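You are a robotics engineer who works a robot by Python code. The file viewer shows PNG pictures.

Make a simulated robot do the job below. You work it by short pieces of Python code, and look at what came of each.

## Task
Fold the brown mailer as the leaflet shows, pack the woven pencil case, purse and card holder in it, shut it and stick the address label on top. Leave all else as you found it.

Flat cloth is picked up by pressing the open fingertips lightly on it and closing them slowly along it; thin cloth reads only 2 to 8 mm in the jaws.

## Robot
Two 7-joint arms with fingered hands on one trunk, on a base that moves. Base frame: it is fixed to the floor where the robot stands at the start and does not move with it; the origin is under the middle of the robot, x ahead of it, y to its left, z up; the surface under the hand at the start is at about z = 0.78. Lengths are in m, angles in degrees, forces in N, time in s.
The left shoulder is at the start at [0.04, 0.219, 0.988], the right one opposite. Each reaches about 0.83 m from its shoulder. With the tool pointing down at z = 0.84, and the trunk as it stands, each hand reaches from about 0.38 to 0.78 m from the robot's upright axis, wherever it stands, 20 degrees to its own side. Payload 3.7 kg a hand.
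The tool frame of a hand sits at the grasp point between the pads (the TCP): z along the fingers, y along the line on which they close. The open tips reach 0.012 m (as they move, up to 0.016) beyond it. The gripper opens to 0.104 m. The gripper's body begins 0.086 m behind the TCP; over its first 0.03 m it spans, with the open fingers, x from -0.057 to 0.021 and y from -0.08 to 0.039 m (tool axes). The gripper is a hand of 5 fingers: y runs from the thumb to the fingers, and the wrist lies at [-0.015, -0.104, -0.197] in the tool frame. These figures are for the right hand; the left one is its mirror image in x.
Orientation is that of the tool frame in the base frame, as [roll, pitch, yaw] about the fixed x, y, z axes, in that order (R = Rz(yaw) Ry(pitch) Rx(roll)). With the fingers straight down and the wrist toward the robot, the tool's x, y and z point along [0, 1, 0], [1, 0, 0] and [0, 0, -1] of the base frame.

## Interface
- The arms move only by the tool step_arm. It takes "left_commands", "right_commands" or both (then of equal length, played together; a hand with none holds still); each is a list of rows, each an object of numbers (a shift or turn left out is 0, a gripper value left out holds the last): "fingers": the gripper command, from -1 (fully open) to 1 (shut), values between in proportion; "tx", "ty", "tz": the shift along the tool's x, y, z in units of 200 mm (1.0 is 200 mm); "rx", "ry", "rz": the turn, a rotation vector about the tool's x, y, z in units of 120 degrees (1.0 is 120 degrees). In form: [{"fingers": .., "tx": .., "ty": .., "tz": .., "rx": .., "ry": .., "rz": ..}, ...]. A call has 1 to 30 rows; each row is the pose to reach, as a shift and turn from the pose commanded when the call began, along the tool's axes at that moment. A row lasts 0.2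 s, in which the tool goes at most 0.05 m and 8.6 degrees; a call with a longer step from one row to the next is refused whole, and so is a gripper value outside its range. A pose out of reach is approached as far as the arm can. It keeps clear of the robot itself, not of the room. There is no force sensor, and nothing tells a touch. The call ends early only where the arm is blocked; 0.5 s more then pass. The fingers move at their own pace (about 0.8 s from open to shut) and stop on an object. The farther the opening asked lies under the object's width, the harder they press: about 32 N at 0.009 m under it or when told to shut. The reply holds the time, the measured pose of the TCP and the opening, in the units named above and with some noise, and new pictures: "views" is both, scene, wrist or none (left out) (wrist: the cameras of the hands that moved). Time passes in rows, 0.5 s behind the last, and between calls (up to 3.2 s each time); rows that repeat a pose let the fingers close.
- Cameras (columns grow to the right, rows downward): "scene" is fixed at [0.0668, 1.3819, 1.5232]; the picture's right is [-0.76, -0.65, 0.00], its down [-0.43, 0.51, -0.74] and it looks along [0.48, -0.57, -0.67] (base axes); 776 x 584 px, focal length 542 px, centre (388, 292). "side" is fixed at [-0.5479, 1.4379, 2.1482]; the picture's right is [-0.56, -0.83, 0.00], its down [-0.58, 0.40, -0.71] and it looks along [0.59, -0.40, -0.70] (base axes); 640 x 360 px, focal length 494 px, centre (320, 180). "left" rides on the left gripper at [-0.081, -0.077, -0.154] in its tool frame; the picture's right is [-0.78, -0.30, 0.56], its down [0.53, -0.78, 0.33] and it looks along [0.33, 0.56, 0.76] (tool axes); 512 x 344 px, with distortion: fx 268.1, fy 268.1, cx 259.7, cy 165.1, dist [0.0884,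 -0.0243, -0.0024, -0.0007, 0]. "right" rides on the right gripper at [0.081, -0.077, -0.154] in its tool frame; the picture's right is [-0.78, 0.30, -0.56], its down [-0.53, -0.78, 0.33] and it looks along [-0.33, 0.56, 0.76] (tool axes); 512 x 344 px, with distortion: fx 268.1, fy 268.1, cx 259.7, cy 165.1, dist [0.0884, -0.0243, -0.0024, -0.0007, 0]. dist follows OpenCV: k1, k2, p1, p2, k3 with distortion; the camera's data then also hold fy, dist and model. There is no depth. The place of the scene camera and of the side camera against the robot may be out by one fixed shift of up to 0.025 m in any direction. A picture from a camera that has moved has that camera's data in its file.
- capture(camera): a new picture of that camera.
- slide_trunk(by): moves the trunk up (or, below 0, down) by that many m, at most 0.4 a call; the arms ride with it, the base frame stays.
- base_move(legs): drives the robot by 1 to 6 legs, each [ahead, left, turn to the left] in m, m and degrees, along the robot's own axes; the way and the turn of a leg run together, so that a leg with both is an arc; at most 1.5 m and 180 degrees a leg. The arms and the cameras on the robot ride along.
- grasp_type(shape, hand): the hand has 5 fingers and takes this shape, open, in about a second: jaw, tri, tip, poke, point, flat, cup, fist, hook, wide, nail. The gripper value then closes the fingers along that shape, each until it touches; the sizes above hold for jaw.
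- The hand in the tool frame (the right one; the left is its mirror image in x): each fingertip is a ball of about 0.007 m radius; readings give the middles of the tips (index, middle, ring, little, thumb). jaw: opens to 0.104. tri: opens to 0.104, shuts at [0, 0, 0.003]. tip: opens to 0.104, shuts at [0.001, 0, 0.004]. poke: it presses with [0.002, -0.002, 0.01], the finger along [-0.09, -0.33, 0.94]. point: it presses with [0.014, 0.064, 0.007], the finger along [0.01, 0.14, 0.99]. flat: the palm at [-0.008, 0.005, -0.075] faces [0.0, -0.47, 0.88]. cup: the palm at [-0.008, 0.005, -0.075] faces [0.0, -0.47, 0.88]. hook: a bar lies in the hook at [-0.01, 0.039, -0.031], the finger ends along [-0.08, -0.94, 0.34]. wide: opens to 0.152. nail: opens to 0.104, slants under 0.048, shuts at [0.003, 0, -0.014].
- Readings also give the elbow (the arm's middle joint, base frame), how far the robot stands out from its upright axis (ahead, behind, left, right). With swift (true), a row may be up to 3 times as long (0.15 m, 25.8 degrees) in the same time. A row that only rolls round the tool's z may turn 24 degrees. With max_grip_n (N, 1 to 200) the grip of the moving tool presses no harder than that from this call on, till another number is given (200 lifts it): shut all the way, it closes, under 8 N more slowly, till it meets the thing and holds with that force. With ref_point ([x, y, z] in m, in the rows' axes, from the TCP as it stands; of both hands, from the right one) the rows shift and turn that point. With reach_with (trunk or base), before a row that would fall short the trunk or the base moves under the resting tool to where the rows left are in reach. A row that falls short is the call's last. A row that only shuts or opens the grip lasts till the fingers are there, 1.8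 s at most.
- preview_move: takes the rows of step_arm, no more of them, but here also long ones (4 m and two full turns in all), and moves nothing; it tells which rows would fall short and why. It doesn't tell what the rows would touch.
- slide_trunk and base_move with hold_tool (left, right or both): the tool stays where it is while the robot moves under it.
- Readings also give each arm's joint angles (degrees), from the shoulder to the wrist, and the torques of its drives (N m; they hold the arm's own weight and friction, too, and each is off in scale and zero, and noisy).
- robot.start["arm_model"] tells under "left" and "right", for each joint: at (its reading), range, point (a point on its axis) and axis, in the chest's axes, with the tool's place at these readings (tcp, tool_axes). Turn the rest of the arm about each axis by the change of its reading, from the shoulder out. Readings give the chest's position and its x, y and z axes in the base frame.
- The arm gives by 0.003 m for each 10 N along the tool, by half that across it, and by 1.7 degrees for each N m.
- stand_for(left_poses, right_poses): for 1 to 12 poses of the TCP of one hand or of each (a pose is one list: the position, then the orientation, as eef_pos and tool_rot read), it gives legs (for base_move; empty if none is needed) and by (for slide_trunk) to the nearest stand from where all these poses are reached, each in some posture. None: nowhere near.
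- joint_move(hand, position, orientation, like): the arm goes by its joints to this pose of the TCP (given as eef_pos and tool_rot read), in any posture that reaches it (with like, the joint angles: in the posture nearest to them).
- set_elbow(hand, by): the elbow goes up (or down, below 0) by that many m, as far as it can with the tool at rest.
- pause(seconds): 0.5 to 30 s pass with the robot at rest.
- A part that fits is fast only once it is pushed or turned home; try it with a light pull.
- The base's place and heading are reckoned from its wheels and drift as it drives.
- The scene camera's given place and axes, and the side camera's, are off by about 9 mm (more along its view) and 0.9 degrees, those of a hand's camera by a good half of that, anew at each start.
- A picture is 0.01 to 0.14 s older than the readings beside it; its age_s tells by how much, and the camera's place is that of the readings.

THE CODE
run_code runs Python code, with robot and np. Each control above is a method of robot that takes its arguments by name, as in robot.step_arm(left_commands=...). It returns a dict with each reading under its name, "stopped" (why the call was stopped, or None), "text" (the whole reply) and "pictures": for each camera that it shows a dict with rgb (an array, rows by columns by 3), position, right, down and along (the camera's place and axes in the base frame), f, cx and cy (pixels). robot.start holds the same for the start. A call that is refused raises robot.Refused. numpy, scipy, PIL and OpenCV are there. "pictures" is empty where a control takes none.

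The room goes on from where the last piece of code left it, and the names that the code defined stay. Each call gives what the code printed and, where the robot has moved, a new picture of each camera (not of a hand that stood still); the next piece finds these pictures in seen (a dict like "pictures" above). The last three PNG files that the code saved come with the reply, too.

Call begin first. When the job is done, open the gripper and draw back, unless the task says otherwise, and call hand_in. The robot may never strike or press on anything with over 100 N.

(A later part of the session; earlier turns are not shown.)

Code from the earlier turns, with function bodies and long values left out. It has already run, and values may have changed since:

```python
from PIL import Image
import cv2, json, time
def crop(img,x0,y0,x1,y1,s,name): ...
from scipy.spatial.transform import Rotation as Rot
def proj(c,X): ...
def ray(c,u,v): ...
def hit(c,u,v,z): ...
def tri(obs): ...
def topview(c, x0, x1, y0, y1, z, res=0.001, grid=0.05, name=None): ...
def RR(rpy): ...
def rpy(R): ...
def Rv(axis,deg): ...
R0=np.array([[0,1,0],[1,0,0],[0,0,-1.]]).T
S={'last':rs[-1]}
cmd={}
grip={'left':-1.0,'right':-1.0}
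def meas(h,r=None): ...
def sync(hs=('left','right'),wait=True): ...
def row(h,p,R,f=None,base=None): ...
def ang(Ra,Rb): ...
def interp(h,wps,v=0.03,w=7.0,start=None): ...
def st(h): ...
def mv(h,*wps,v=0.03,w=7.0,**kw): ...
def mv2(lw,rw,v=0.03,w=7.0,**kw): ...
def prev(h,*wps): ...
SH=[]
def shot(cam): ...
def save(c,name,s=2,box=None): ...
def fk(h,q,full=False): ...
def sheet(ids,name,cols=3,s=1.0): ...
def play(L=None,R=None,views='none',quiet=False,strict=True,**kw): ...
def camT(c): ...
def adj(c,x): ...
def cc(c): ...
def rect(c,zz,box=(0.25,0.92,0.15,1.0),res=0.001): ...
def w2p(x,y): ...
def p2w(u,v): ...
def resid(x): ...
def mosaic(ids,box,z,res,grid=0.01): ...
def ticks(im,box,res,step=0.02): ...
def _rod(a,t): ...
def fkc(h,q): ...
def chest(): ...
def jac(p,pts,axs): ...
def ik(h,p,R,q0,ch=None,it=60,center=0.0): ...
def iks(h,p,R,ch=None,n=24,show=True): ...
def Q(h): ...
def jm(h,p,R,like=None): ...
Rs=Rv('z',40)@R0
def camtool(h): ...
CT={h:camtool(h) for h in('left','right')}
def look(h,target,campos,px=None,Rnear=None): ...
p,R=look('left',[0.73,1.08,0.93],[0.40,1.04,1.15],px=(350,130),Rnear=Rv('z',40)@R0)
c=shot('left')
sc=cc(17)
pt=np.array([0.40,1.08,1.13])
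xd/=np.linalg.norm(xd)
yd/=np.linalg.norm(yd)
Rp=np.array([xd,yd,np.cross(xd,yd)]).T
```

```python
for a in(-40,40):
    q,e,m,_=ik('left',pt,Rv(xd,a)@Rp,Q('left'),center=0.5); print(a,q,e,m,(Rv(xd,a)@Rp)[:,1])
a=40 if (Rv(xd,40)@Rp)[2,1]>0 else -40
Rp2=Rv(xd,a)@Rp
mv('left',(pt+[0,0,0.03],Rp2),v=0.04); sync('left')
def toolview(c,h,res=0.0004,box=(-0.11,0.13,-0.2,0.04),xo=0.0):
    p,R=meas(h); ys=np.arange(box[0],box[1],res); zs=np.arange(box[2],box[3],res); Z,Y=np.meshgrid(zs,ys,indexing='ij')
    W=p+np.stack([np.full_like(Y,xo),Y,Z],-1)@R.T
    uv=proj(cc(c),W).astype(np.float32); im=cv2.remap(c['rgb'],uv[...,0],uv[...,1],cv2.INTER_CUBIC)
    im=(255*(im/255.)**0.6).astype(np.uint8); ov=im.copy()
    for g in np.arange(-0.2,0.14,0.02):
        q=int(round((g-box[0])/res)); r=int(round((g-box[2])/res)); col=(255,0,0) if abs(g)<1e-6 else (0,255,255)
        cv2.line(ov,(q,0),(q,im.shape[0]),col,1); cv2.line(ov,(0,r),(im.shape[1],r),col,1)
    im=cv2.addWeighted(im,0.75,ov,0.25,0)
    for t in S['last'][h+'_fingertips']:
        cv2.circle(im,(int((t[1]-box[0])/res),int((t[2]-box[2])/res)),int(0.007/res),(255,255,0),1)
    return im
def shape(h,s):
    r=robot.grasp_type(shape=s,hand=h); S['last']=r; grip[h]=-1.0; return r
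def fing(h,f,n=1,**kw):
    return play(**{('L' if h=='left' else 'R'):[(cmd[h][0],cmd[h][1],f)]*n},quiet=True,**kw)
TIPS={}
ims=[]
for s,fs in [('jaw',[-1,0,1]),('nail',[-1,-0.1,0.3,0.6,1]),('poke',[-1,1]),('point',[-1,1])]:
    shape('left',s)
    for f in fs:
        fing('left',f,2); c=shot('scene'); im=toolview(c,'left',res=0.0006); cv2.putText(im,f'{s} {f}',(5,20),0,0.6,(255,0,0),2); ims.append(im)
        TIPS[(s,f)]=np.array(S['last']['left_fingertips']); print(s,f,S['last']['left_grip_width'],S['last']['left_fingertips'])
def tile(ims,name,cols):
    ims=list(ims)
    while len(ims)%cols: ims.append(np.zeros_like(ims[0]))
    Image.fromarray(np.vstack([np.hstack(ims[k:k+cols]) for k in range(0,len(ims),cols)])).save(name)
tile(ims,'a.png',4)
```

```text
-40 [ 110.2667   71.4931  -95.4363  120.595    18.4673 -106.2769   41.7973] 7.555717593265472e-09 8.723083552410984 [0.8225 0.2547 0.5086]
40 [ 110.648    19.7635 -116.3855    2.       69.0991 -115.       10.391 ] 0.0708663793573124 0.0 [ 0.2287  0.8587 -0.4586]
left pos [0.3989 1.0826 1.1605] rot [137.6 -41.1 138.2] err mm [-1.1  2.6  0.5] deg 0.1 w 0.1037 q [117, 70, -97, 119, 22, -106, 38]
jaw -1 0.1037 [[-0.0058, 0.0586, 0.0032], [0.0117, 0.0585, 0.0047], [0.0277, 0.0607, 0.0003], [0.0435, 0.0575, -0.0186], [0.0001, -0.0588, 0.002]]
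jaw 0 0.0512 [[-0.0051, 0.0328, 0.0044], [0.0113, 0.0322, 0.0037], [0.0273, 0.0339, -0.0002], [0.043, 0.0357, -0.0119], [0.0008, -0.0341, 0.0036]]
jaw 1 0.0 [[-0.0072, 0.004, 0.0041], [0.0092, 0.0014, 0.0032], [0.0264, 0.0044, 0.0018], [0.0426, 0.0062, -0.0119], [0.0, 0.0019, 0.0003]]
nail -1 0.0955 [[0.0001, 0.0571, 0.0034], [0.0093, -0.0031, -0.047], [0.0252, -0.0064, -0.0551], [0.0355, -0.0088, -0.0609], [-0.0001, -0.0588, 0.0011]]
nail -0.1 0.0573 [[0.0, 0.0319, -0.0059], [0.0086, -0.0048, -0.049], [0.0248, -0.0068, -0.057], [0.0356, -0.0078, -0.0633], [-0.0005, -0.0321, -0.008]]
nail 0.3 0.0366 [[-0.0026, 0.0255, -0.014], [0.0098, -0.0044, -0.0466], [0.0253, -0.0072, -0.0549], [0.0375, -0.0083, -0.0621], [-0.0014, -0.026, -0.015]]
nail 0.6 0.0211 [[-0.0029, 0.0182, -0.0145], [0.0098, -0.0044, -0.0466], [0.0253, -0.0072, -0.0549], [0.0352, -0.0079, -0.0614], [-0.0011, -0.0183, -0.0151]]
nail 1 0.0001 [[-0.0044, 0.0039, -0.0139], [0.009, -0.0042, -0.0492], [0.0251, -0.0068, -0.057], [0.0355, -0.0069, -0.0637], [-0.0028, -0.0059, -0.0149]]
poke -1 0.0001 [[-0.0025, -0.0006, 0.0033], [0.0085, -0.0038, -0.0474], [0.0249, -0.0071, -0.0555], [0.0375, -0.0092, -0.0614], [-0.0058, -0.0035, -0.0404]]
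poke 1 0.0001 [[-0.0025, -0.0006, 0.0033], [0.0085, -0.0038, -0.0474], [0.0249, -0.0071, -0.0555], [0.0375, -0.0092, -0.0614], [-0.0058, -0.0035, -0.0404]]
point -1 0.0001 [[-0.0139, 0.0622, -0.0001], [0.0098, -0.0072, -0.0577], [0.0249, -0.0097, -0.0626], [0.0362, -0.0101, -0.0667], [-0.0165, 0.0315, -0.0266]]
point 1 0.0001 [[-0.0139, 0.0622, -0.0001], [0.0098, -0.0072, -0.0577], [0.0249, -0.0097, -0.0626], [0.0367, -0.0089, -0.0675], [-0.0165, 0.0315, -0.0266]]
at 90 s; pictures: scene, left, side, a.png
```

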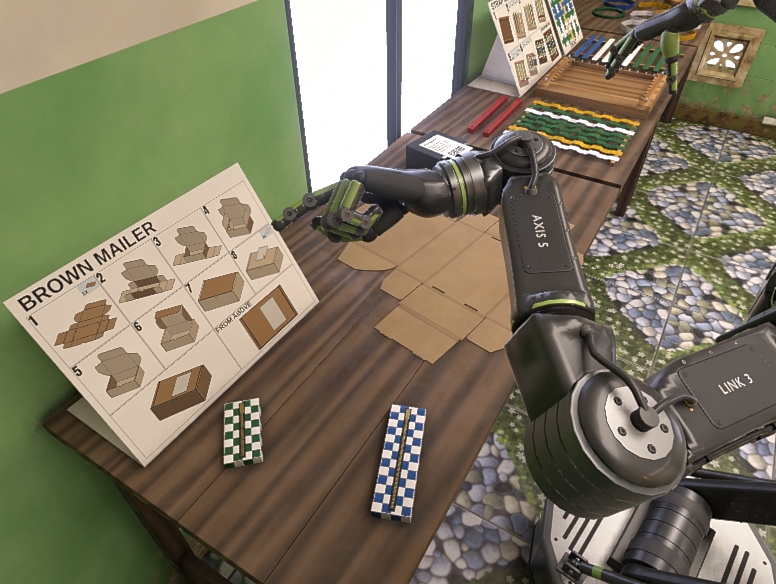

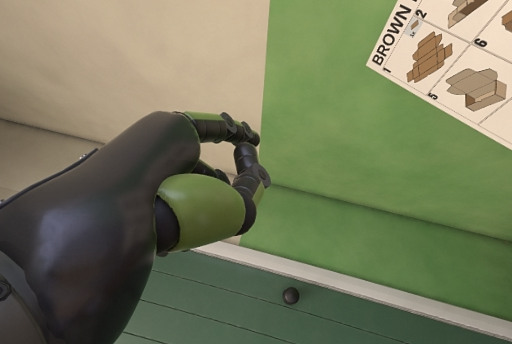

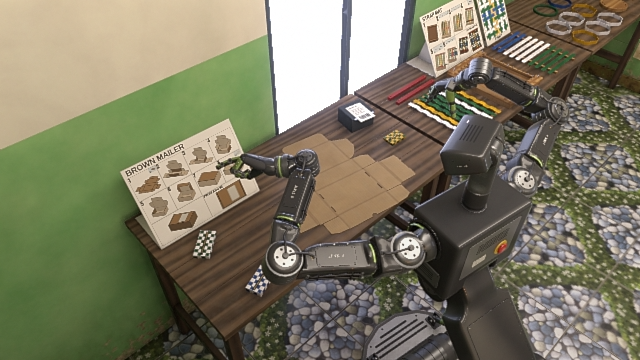

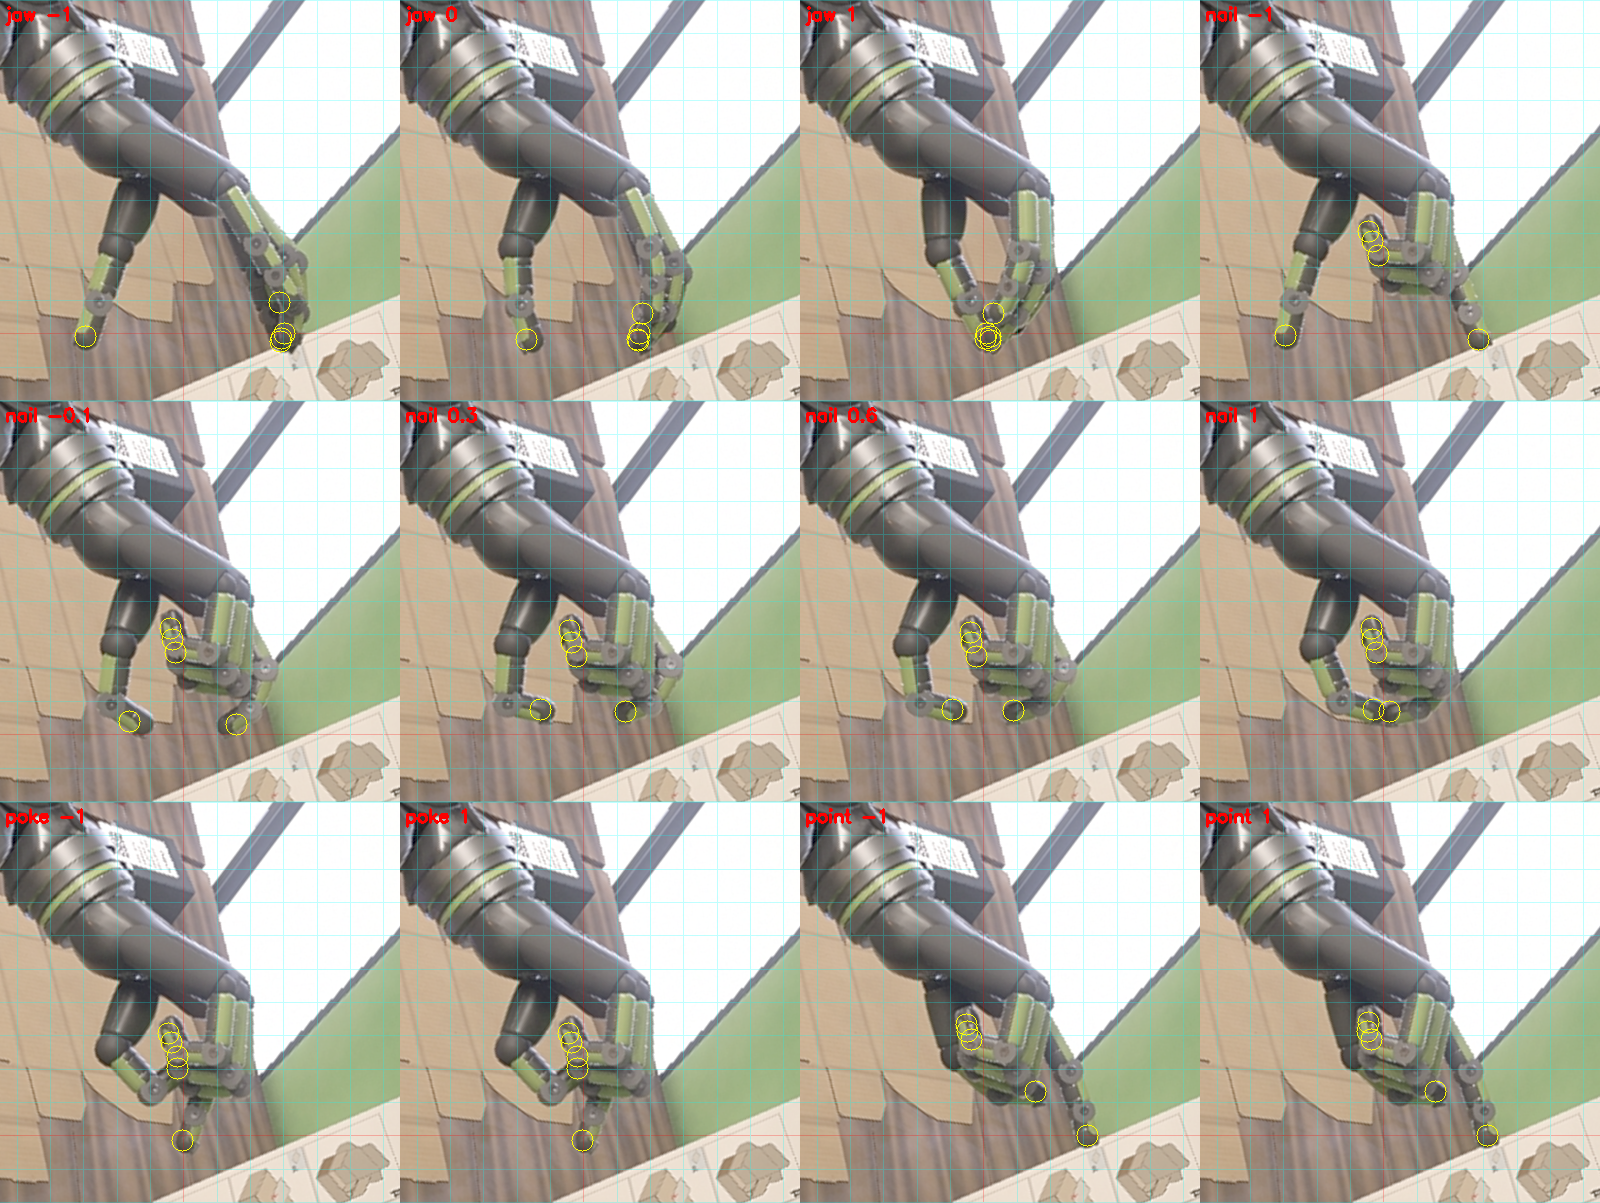

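```python
ims=[]
for s,fs in [('flat',[-1,1]),('hook',[-1,1]),('tip',[-1,0,1]),('tri',[-1,0.9]),('wide',[-1]),('fist',[-1]),('cup',[-1])]:
    shape('left',s)
    for f in fs:
        fing('left',f,2); c=shot('scene'); im=toolview(c,'left',res=0.0006); cv2.putText(im,f'{s} {f}',(5,20),0,0.6,(255,0,0),2); ims.append(im)
        TIPS[(s,f)]=np.array(S['last']['left_fingertips']); print(s,f,S['last']['left_grip_width'],S['last']['left_fingertips'])
tile(ims,'a.png',4)
shape('left','nail'); ims=[];ims2=[]
for f in(-1,-0.1,0.15):
    fing('left',f,2); c=shot('scene'); ims.append(toolview(c,'left',res=0.0001,box=(-0.08,0.08,-0.035,0.015)))
    c=shot('left'); ims2.append(np.array(Image.fromarray(c['rgb'][100:344,190:340]).resize((450,732),Image.LANCZOS)))
    TIPS[('nail',f)]=np.array(S['last']['left_fingertips']);print(f,S['last']['left_grip_width'],S['last']['left_fingertips'])
tile(ims,'b.png',1); tile(ims2,'c.png',3)
```

```text
flat -1 0.0961 [[-0.012, 0.0958, -0.0247], [0.0108, 0.1062, -0.0192], [0.0324, 0.0983, -0.0238], [0.0554, 0.0754, -0.0359], [-0.0398, 0.0574, -0.047]]
flat 1 0.0961 [[-0.012, 0.0958, -0.0247], [0.0108, 0.1062, -0.0192], [0.0324, 0.0983, -0.0238], [0.0554, 0.0754, -0.0359], [-0.0398, 0.0574, -0.047]]
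hook -1 0.0401 [[-0.0078, 0.0326, -0.0155], [0.0101, 0.0368, -0.0097], [0.0284, 0.0315, -0.0157], [0.0466, 0.0229, -0.0292], [-0.0485, 0.049, -0.0412]]
hook 1 0.0008 [[-0.0068, 0.0023, -0.0539], [0.0099, 0.0033, -0.0532], [0.0275, 0.0001, -0.0568], [0.0442, -0.0028, -0.0631], [-0.0421, 0.0523, -0.0426]]
tip -1 0.101 [[-0.0006, 0.0565, 0.0031], [0.0091, -0.004, -0.0465], [0.0246, -0.0065, -0.0565], [0.0376, -0.0074, -0.0613], [-0.0004, -0.0593, 0.0017]]
tip 0 0.0506 [[-0.0003, 0.0332, 0.0037], [0.0091, -0.004, -0.0465], [0.0251, -0.0071, -0.055], [0.0362, -0.0077, -0.062], [-0.0002, -0.0341, 0.0032]]
tip 1 0.0 [[-0.0014, 0.006, 0.0038], [0.0089, -0.003, -0.0488], [0.0254, -0.0072, -0.0578], [0.0357, -0.0085, -0.0641], [0.0008, -0.0058, 0.0028]]
tri -1 0.104 [[-0.0085, 0.0587, 0.0029], [0.0082, 0.0588, 0.004], [0.0247, -0.0089, -0.0554], [0.0366, -0.0084, -0.0622], [0.0002, -0.0589, 0.0019]]
tri 0.9 0.0058 [[-0.0083, 0.009, 0.0043], [0.0093, 0.0088, 0.0027], [0.0236, -0.0072, -0.056], [0.0366, -0.0084, -0.0622], [-0.0003, -0.0108, 0.003]]
wide -1 0.152 [[-0.0062, 0.0831, -0.0142], [0.01, 0.0832, -0.0132], [0.027, 0.0838, -0.0171], [0.0449, 0.0769, -0.0365], [0.0004, -0.0838, -0.0152]]
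fist -1 0.0 [[-0.0066, -0.005, -0.0566], [0.0091, -0.0068, -0.057], [0.0253, -0.0107, -0.0629], [0.0376, -0.0093, -0.0674], [-0.0198, 0.0184, -0.0188]]
cup -1 0.0601 [[-0.0188, 0.0975, -0.025], [0.0083, 0.1082, -0.0215], [0.038, 0.0977, -0.0252], [0.0649, 0.0762, -0.0389], [-0.0531, 0.0399, -0.0351]]
-1 0.0981 [[-0.0003, 0.0595, 0.0019], [0.0094, -0.0042, -0.0478], [0.0245, -0.0072, -0.0554], [0.0373, -0.0086, -0.0615], [0.0002, -0.0591, 0.002]]
-0.1 0.0571 [[0.0001, 0.0366, -0.0065], [0.0084, -0.0042, -0.0486], [0.0245, -0.0072, -0.0554], [0.036, -0.0083, -0.0624], [-0.0005, -0.0358, -0.008]]
0.15 0.043 [[-0.0004, 0.0286, -0.0139], [0.0093, -0.0038, -0.0475], [0.0245, -0.0072, -0.0554], [0.036, -0.0083, -0.0624], [-0.0009, -0.0292, -0.0139]]
at 119 s; pictures: scene, left, side, a.png, b.png, c.png
```

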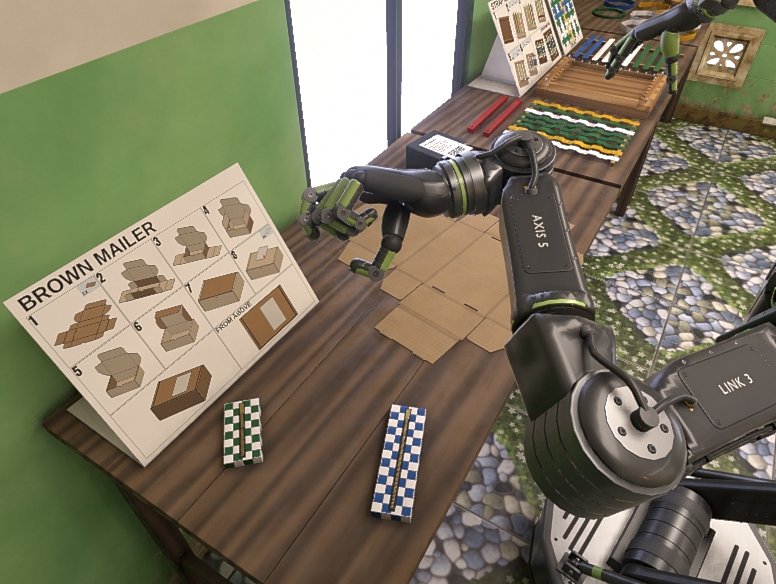

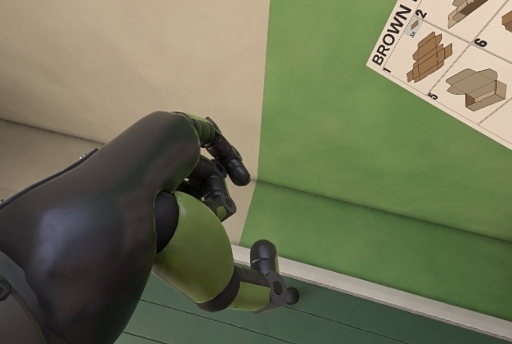

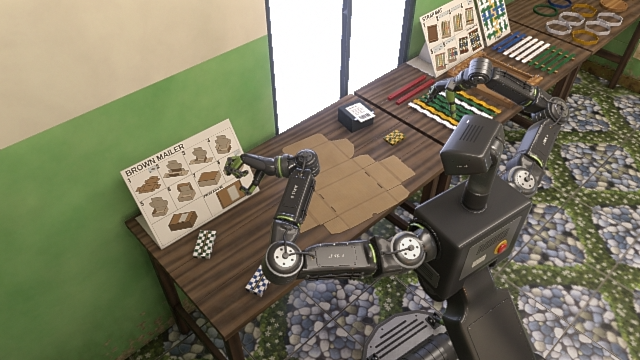

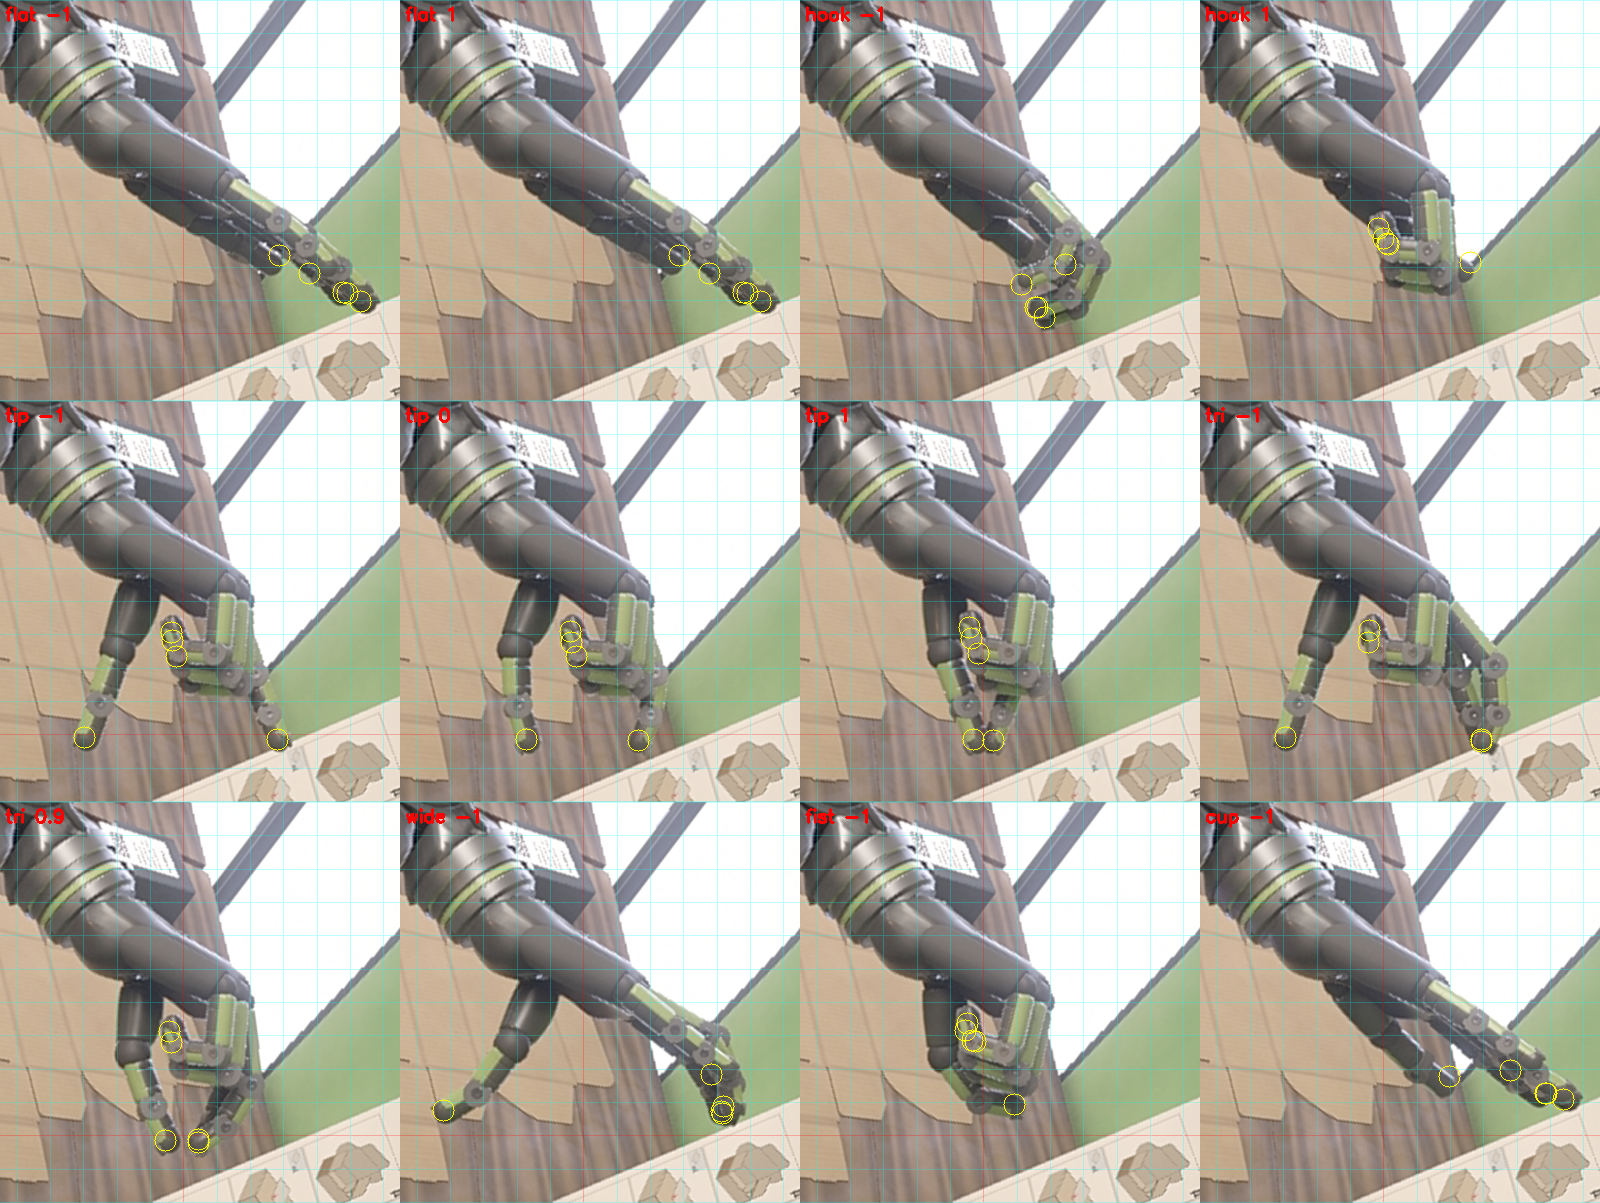

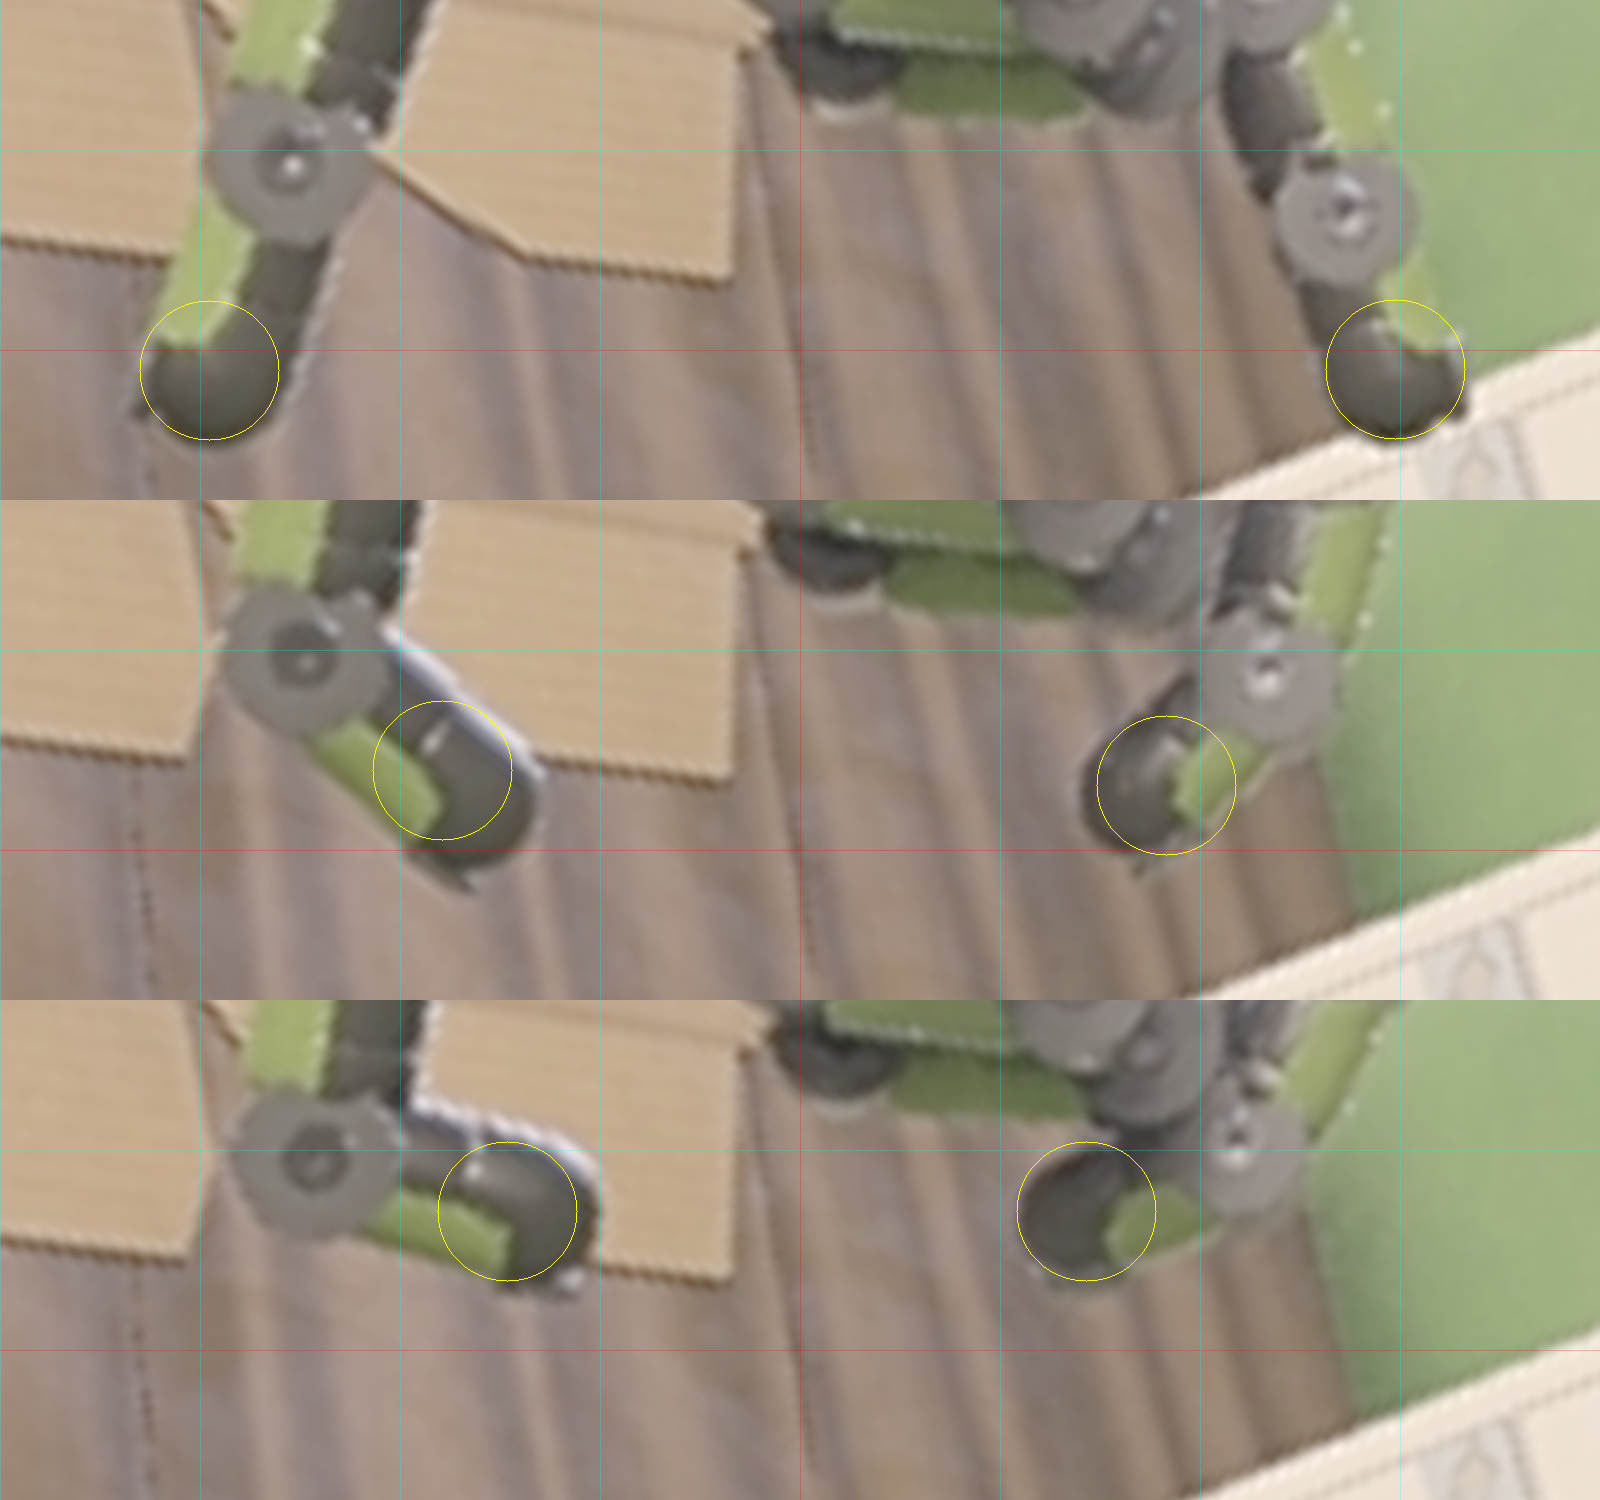

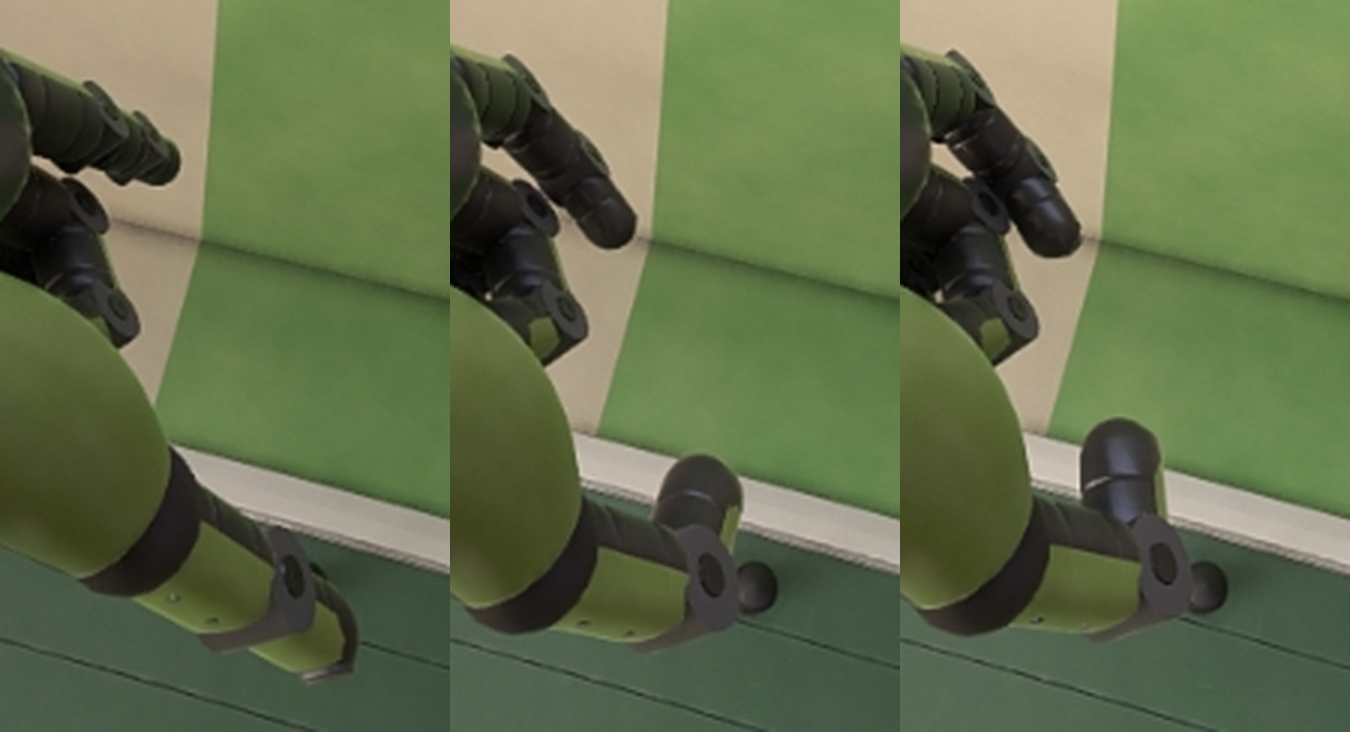

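```python
def tips(h,w=True):
    t=np.array(S['last'][h+'_fingertips']); p,R=meas(h); return t@R.T+p if w else t
def tq(h): return np.array(S['last'][h+'_joint torques'],float)
def Fest(h,t0,pt=None):
    p,R,pts,axs=fk(h,Q(h),True); pt=p if pt is None else pt
    J=np.cross(axs,pt-pts); W=1/np.array([0.4,0.4,0.3,0.3,0.1,0.1,0.08])
    return -np.linalg.lstsq(J*W[:,None],(tq(h)-t0)*W,rcond=None)[0]
def probe(h,d,step=0.001,n=20,thr=0.0008,verbose=True,fthr=99):
    d=np.array(d,float); d/=np.linalg.norm(d)
    mv(h,(cmd[h][0]+d*step,None),quiet=True)
    e0=meas(h)[0]-cmd[h][0]; t0=tq(h); f0=tips(h,False); w0=tips(h)-cmd[h][0]
    for i in range(n):
        mv(h,(cmd[h][0]+d*step,None),quiet=True)
        e=meas(h)[0]-cmd[h][0]-e0; F=Fest(h,t0); lag=-(tips(h)-cmd[h][0]-w0)@d
        if verbose: print('cmd',cmd[h][0],'e',np.round(e*1000,1),'F',np.round(F,1),'tiplag',np.round(lag*1000,1))
        if lag.max()>thr or -F@d>fthr: return True
    return False
mv('left',([0.36,0.92,1.08],R0),v=0.04); sync('left')
shape('right','tri')
Rh=Rv('z',70)@R0
t=time.time()
mv('right',([0.45,0.45,0.98],Rv('z',35)@R0),([0.50,0.55,0.83],Rh),v=0.04); sync('right')
mv('right',([0.50,0.55,0.805],Rh),v=0.01); sync('right'); print(tips('right'))
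probe('right',[0,0,-1],n=16,thr=0.0015); print(tips('right'), time.time()-t)
```

```text
left pos [0.3606 0.9209 1.081 ] rot [179.9   0.2  90. ] err mm [0.6 0.9 1. ] deg 0.2 w 0.0434 q [114, 76, -81, 117, 85, -88, 42]
right pos [0.5021 0.5507 0.8299] rot [-179.9   -0.1  160. ] err mm [ 2.1  0.7 -0.1] deg 0.1 w 0.102 q [78, 26, -85, 71, 98, -53, -32]
right pos [0.4978 0.5493 0.8062] rot [-179.9    0.   160. ] err mm [-2.2 -0.7  1.2] deg 0.1 w 0.102 q [75, 26, -85, 71, 97, -51, -33]
[[0.511  0.6058 0.8026]
 [0.5259 0.602  0.8019]
 [0.5189 0.5342 0.8608]
 [0.5291 0.5293 0.8671]
 [0.4772 0.4931 0.8042]]
cmd [0.4979 0.5491 0.8041] e [-0.9 -0.8  0.6] F [-0.3 -0.6  0.5] tiplag [0.6 0.6 0.6 0.6 0.6]
cmd [0.4979 0.5491 0.8031] e [-0.3 -0.2  0.3] F [ 0.4  0.1 -0.6] tiplag [0.3 0.3 0.3 0.3 0.3]
cmd [0.4979 0.5491 0.8021] e [-1.5 -0.7 -0.2] F [ 0.  -0.2  0.4] tiplag [-0.2 -0.2 -0.2 -0.1 -0.2]
cmd [0.4979 0.5491 0.8011] e [ 0.1 -0.2  0.3] F [-0.2 -0.7  0.4] tiplag [0.3 0.3 0.3 0.3 0.3]
cmd [0.4979 0.5491 0.8001] e [ 0.2 -0.2  1.4] F [ 0.3 -0.1 -0.1] tiplag [1.4 1.4 1.4 1.4 1.4]
cmd [0.4979 0.5491 0.7991] e [0.6 0.3 0.3] F [-0.  -0.6  0.5] tiplag [0.3 0.3 0.3 0.3 0.3]
cmd [0.4979 0.5491 0.7981] e [-1.7  0.2 -0.5] F [-0.  -0.1  0.2] tiplag [-0.5 -0.5 -0.5 -0.5 -0.5]
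cmd [0.4979 0.5491 0.7971] e [-1.7  0.6 -0.2] F [ 0.  -0.1  0.1] tiplag [-0.2 -0.2 -0.2 -0.2 -0.2]
cmd [0.4979 0.5491 0.7961] e [-1.6  0.5  0.7] F [ 0.1 -0.5  0.5] tiplag [0.7 0.7 0.7 0.8 0.7]
cmd [0.4979 0.5491 0.7951] e [-1.7  0.7 -0.2] F [-0.3 -0.9  2.9] tiplag [-0.1 -0.1 -0.2 -0.2 -0.3]
cmd [0.4979 0.5491 0.7941] e [-1.5  0.8  0.5] F [-0.4 -1.3  4.7] tiplag [ 1.   1.   0.4  0.4 -0. ]
cmd [0.4979 0.5491 0.7931] e [-1.4 -0.9  0.5] F [ 0.2 -0.7  4.4] tiplag [ 1.   1.   0.5  0.6 -0. ]
cmd [0.4979 0.5491 0.7921] e [-1.1 -0.7  1.3] F [-0.2 -1.3  6. ] tiplag [1.9 2.  1.4 1.4 0.7]
[[0.5112 0.605  0.79  ]
 [0.5261 0.6012 0.7893]
 [0.5186 0.5329 0.8476]
 [0.5288 0.528  0.854 ]
 [0.4772 0.4924 0.7904]] 9.187032222747803
at 136 s; pictures: scene, right, left, side
```

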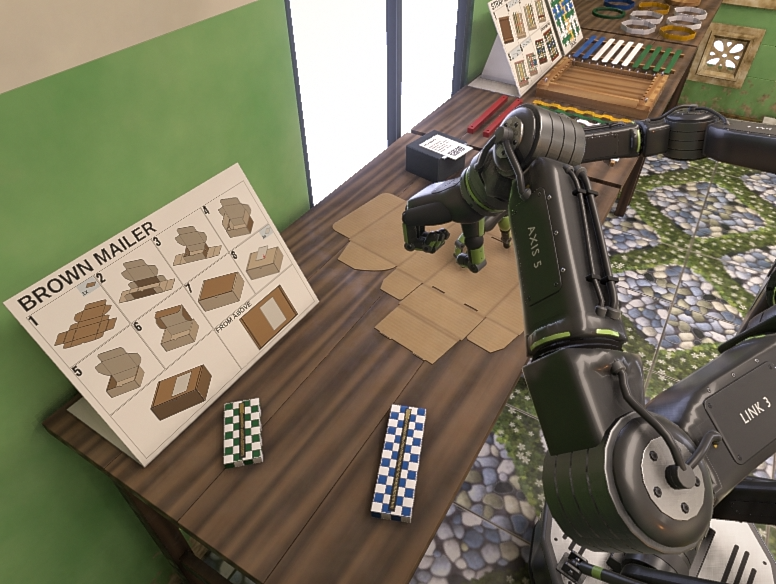

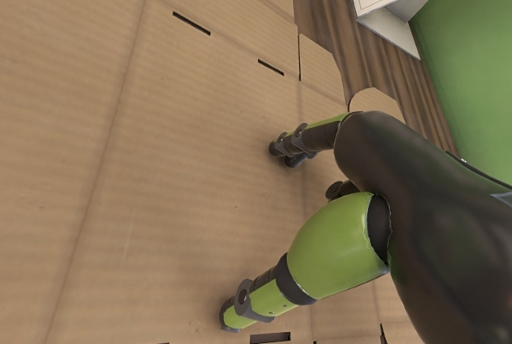

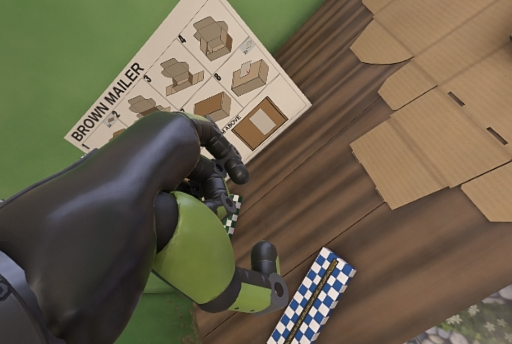

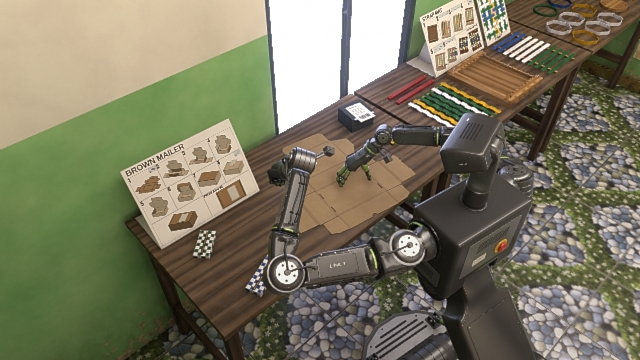

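```python
def soft(h,g=0.4):
    p,R=meas(h); p0,Rb=cmd[h]; cmd[h]=(p0+g*(p-p0),Rb@Rot.from_rotvec(g*Rot.from_matrix(Rb.T@R).as_rotvec()).as_matrix())
def at(pt,R,off): return np.asarray(pt,float)-R@np.asarray(off,float)
def fprobe(h,d,step=0.001,n=20,f=2.0,verbose=False,pt=None):
    d=np.array(d,float); d/=np.linalg.norm(d)
    mv(h,(cmd[h][0]+d*step,None),quiet=True); mv(h,(cmd[h][0]+d*step,None),quiet=True); t0=tq(h); S['t0'+h]=t0; log=[]
    for i in range(n):
        mv(h,(cmd[h][0]+d*step,None),quiet=True); F=Fest(h,t0,None if pt is None else tips(h)[pt]); log.append(round(float(-F@d),1))
        if verbose: print(meas(h)[0],np.round(F,1))
        if -F@d>f: print(h,'touch',log,'F',np.round(F,1)); return True
    print(h,'no touch',log); return False
fing('left',-0.1,2); th=tips('left',False)[4]; print(th)
Rn=Rv('y',-24)@R0
p=at([0.303,0.67,0.81],Rn,th); print(prev('left',(p,Rn))); print(ik('left',p,Rn,Q('left'),center=0.5)[:3])
mv('left',(at([0.303,0.74,0.90],Rn,th),Rn),(p,Rn),v=0.03); soft('left')
mv('left',(at([0.303,0.67,0.798],Rn,th),Rn),v=0.01); soft('left')
fprobe('left',[0,0,-1],n=14,f=1.5,pt=4); print(tips('left'))
c=shot('right'); save(c,'a.png',2)
```

```text
[ 0.0003 -0.0364 -0.0076]
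every row is in reach
left fingertips at the last pose, as now bent (base frame): [[0.369, 0.669, 0.837], [0.317, 0.678, 0.857], [0.311, 0.694, 0.863], [0.308, 0.706, 0.869], [0.304, 0.669, 0.809]]
(array([ 26.0272,  30.0179, -65.1934, 133.6604, -20.5605, -92.9507,  66.4591]), np.float64(8.826090885121201e-05), 10.33961442786213)
NOTE ['left hand out of reach, approached as far as the arm can: row 6 (row 6: joint 4 at its end (1 is at the shoulder); short by 0.02 m and 2.0 degrees)'] {'left hand out of reach, approached as far as the arm can': 'row 6 (row 6: joint 4 at its end (1 is at the shoulder); short by 0.02 m and 2.0 degrees)'}
STOPPED None
left pos [0.3499 0.8124 0.9764] rot [166.1  -0.3  90.2] err mm [ 10.6 142.7 158.5] deg 10.1 w 0.057 q [97, 69, -89, 144, 48, -81, 78]
Traceback (most recent call last):
  File "code18", line 16, in <module>
    mv('left',(at([0.303,0.74,0.90],Rn,th),Rn),(p,Rn),v=0.03); soft('left')
    ~~^^^^^^^^^^^^^^^^^^^^^^^^^^^^^^^^^^^^^^^^^^^^^^^^^^^^^^^
  File "code5", line 56, in mv
    return play(**{('L' if h=='left' else 'R'):s},**kw)
  File "code7", line 26, in play
    if strict: raise RuntimeError('stopped')
               ^^^^^^^^^^^^^^^^^^^^^^^^^^^^^
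RuntimeError: stopped
at 140 s; pictures: scene, left, side
```

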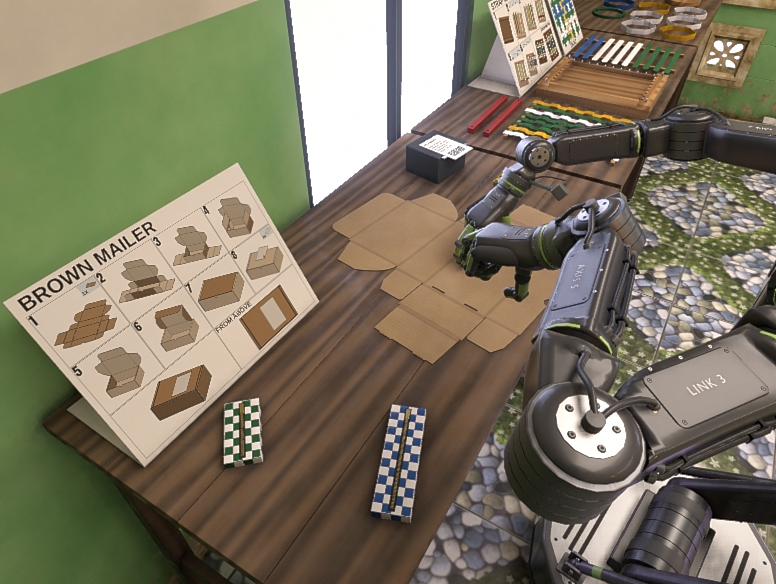

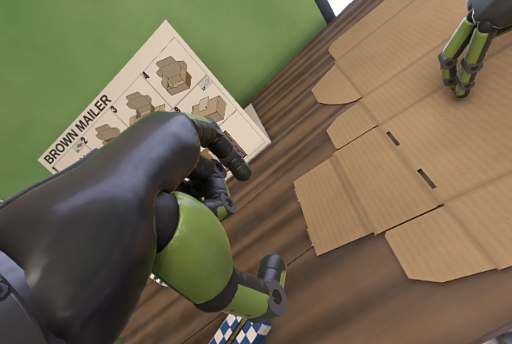

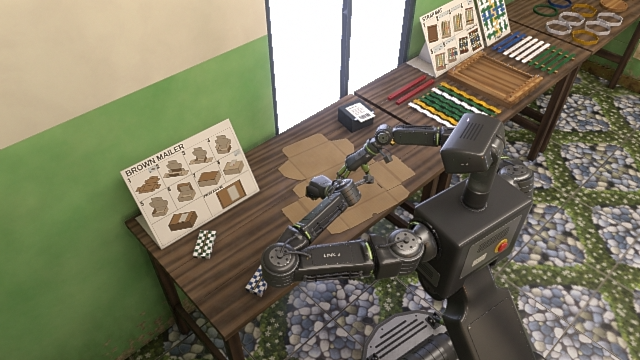

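```python
def check(h,seq):
    k=max(1,int(np.ceil(len(seq)/30))); s=seq[k-1::k]
    if (len(seq)%k): s=s[:29]+[seq[-1]]
    r=robot.preview_move(**{h+'_commands':[row(h,a[0],a[1]) for a in s]})
    ok=r['text'].startswith('every row is in reach')
    return ok,r['text']
def mv(h,*wps,v=0.03,w=7.0,pre=True,**kw):
    s=interp(h,wps,v,w)
    if pre and len(s)>2:
        ok,t=check(h,s)
        if not ok: print(t); raise RuntimeError('preview')
    return play(**{('L' if h=='left' else 'R'):s},**kw)
mv('left',([0.36,0.72,0.87],Rv('y',-10)@R0),(p,Rn),v=0.03); soft('left')
mv('left',(at([0.303,0.67,0.798],Rn,th),Rn),v=0.01); soft('left')
fprobe('left',[0,0,-1],n=14,f=1.5,pt=4); print(tips('left'))
c=shot('right'); save(c,'a.png',2)
```

```text
left pos [0.341  0.6694 0.8204] rot [155.6   0.4  89.9] err mm [ 1.7 -0.3  2.5] deg 0.6 w 0.057 q [72, 31, -111, 134, -1, -101, 108]
left pos [0.3397 0.6702 0.8065] rot [156.1  -0.1  89.8] err mm [0.4 0.5 0.6] deg 0.2 w 0.057 q [70, 31, -112, 132, -2, -100, 108]
left touch [-0.1, -0.1, -0.3, 0.2, 0.1, 0.5, -0.5, -0.2, 0.1, 0.4, 2.9] F [ 0.8 -0.3  2.9]
[[0.3676 0.6685 0.8144]
 [0.3158 0.6782 0.8356]
 [0.3095 0.6935 0.8414]
 [0.3065 0.7051 0.8473]
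 [0.3027 0.6698 0.7873]]
at 151 s; pictures: scene, left, side, a.png
```

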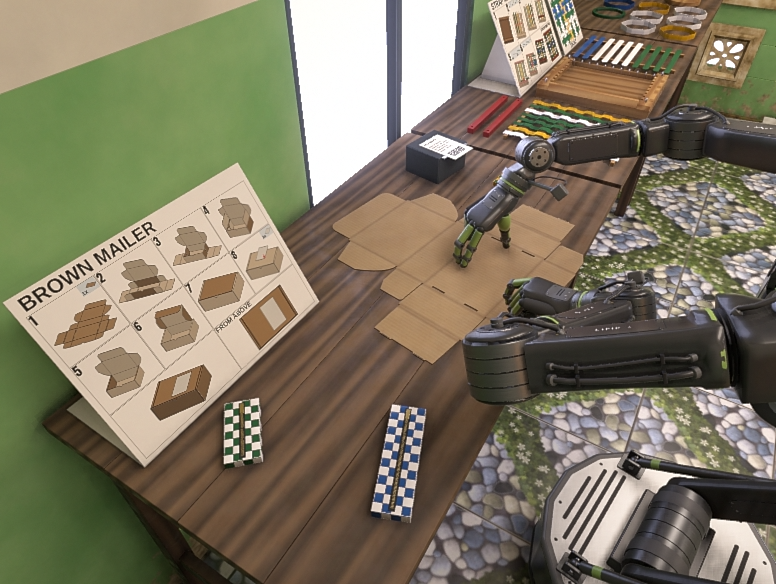

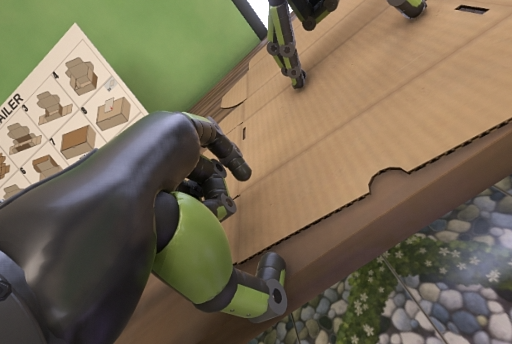

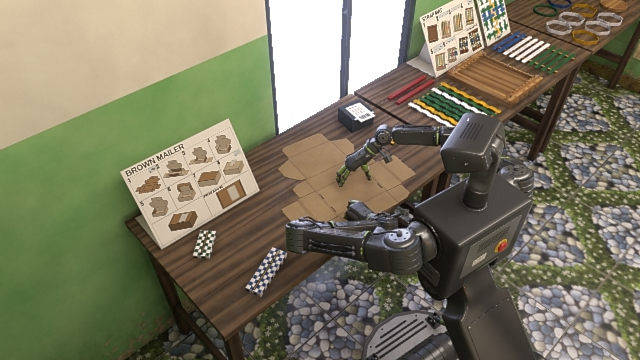

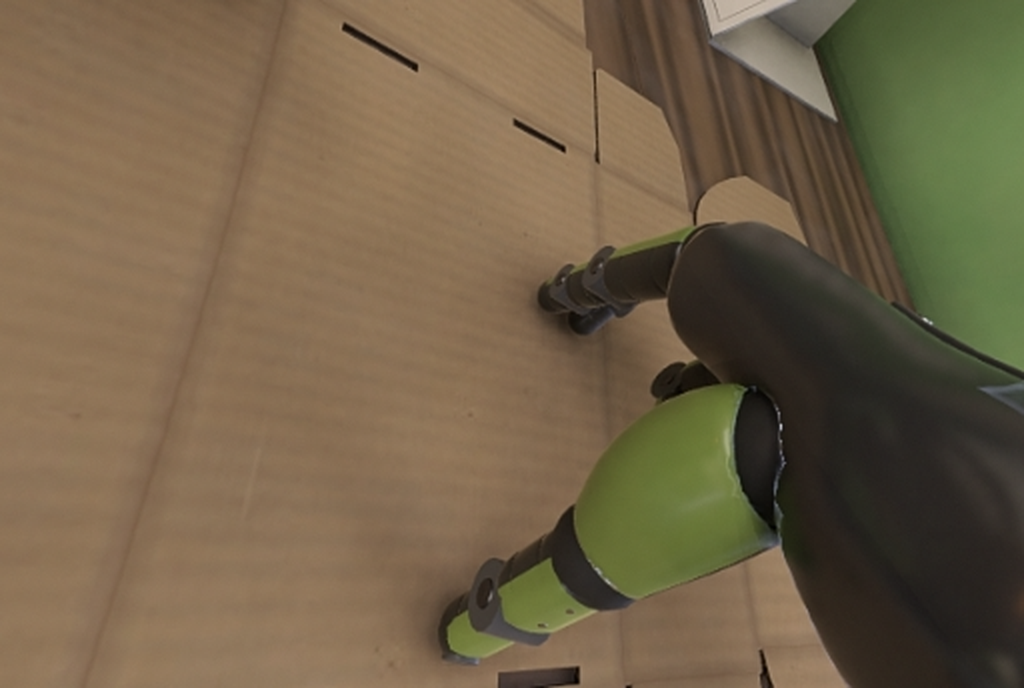

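```python
t0=S['t0left']
for i in range(12):
    mv('left',(cmd['left'][0]+[0.0015,0,0],None),quiet=True); F=Fest('left',t0,tips('left')[4])
    print(tips('left')[4],tips('left',False)[4],np.round(F,1))
    if F[0]<-4.5: break
c=shot('left'); save(c,'a.png',4,(180,150,480,344))
```

```text
[0.3034 0.6692 0.7872] [-0.0002 -0.0365 -0.0075] [ 0.6 -0.4  2.7]
[0.3044 0.6689 0.7866] [-0.0001 -0.0375 -0.0071] [-1.  -0.3  3.6]
[0.3063 0.6679 0.7867] [-0.0001 -0.0375 -0.0071] [-1.7 -0.1  5. ]
[0.308  0.6691 0.7872] [-0.0001 -0.0375 -0.0071] [-1.2 -0.4  3.4]
[0.3088 0.6685 0.7872] [-0.0009 -0.0375 -0.0079] [-1.6 -0.3  3.7]
[0.3107 0.6691 0.7876] [ 0.0003 -0.0351 -0.0085] [-1.2 -0.4  4. ]
[0.3144 0.6699 0.7889] [ 0.0003 -0.0351 -0.0085] [-0.9 -0.4  2.4]
[0.3143 0.6692 0.7871] [-0.0002 -0.0371 -0.008 ] [-1.3  0.1  2.9]
[0.3166 0.6693 0.7879] [-0.0002 -0.0371 -0.008 ] [-1.4 -0.2  3.2]
[0.3169 0.6695 0.7866] [-0.0002 -0.0371 -0.008 ] [-1.5 -0.2  2.9]
[0.3172 0.6691 0.7879] [-0.0002 -0.0371 -0.008 ] [-2.8 -0.7  3.6]
[0.3189 0.6703 0.7874] [ 0.0007 -0.0382 -0.0081] [-4.9 -0.   4.6]
at 157 s; pictures: scene, left, side, a.png
```

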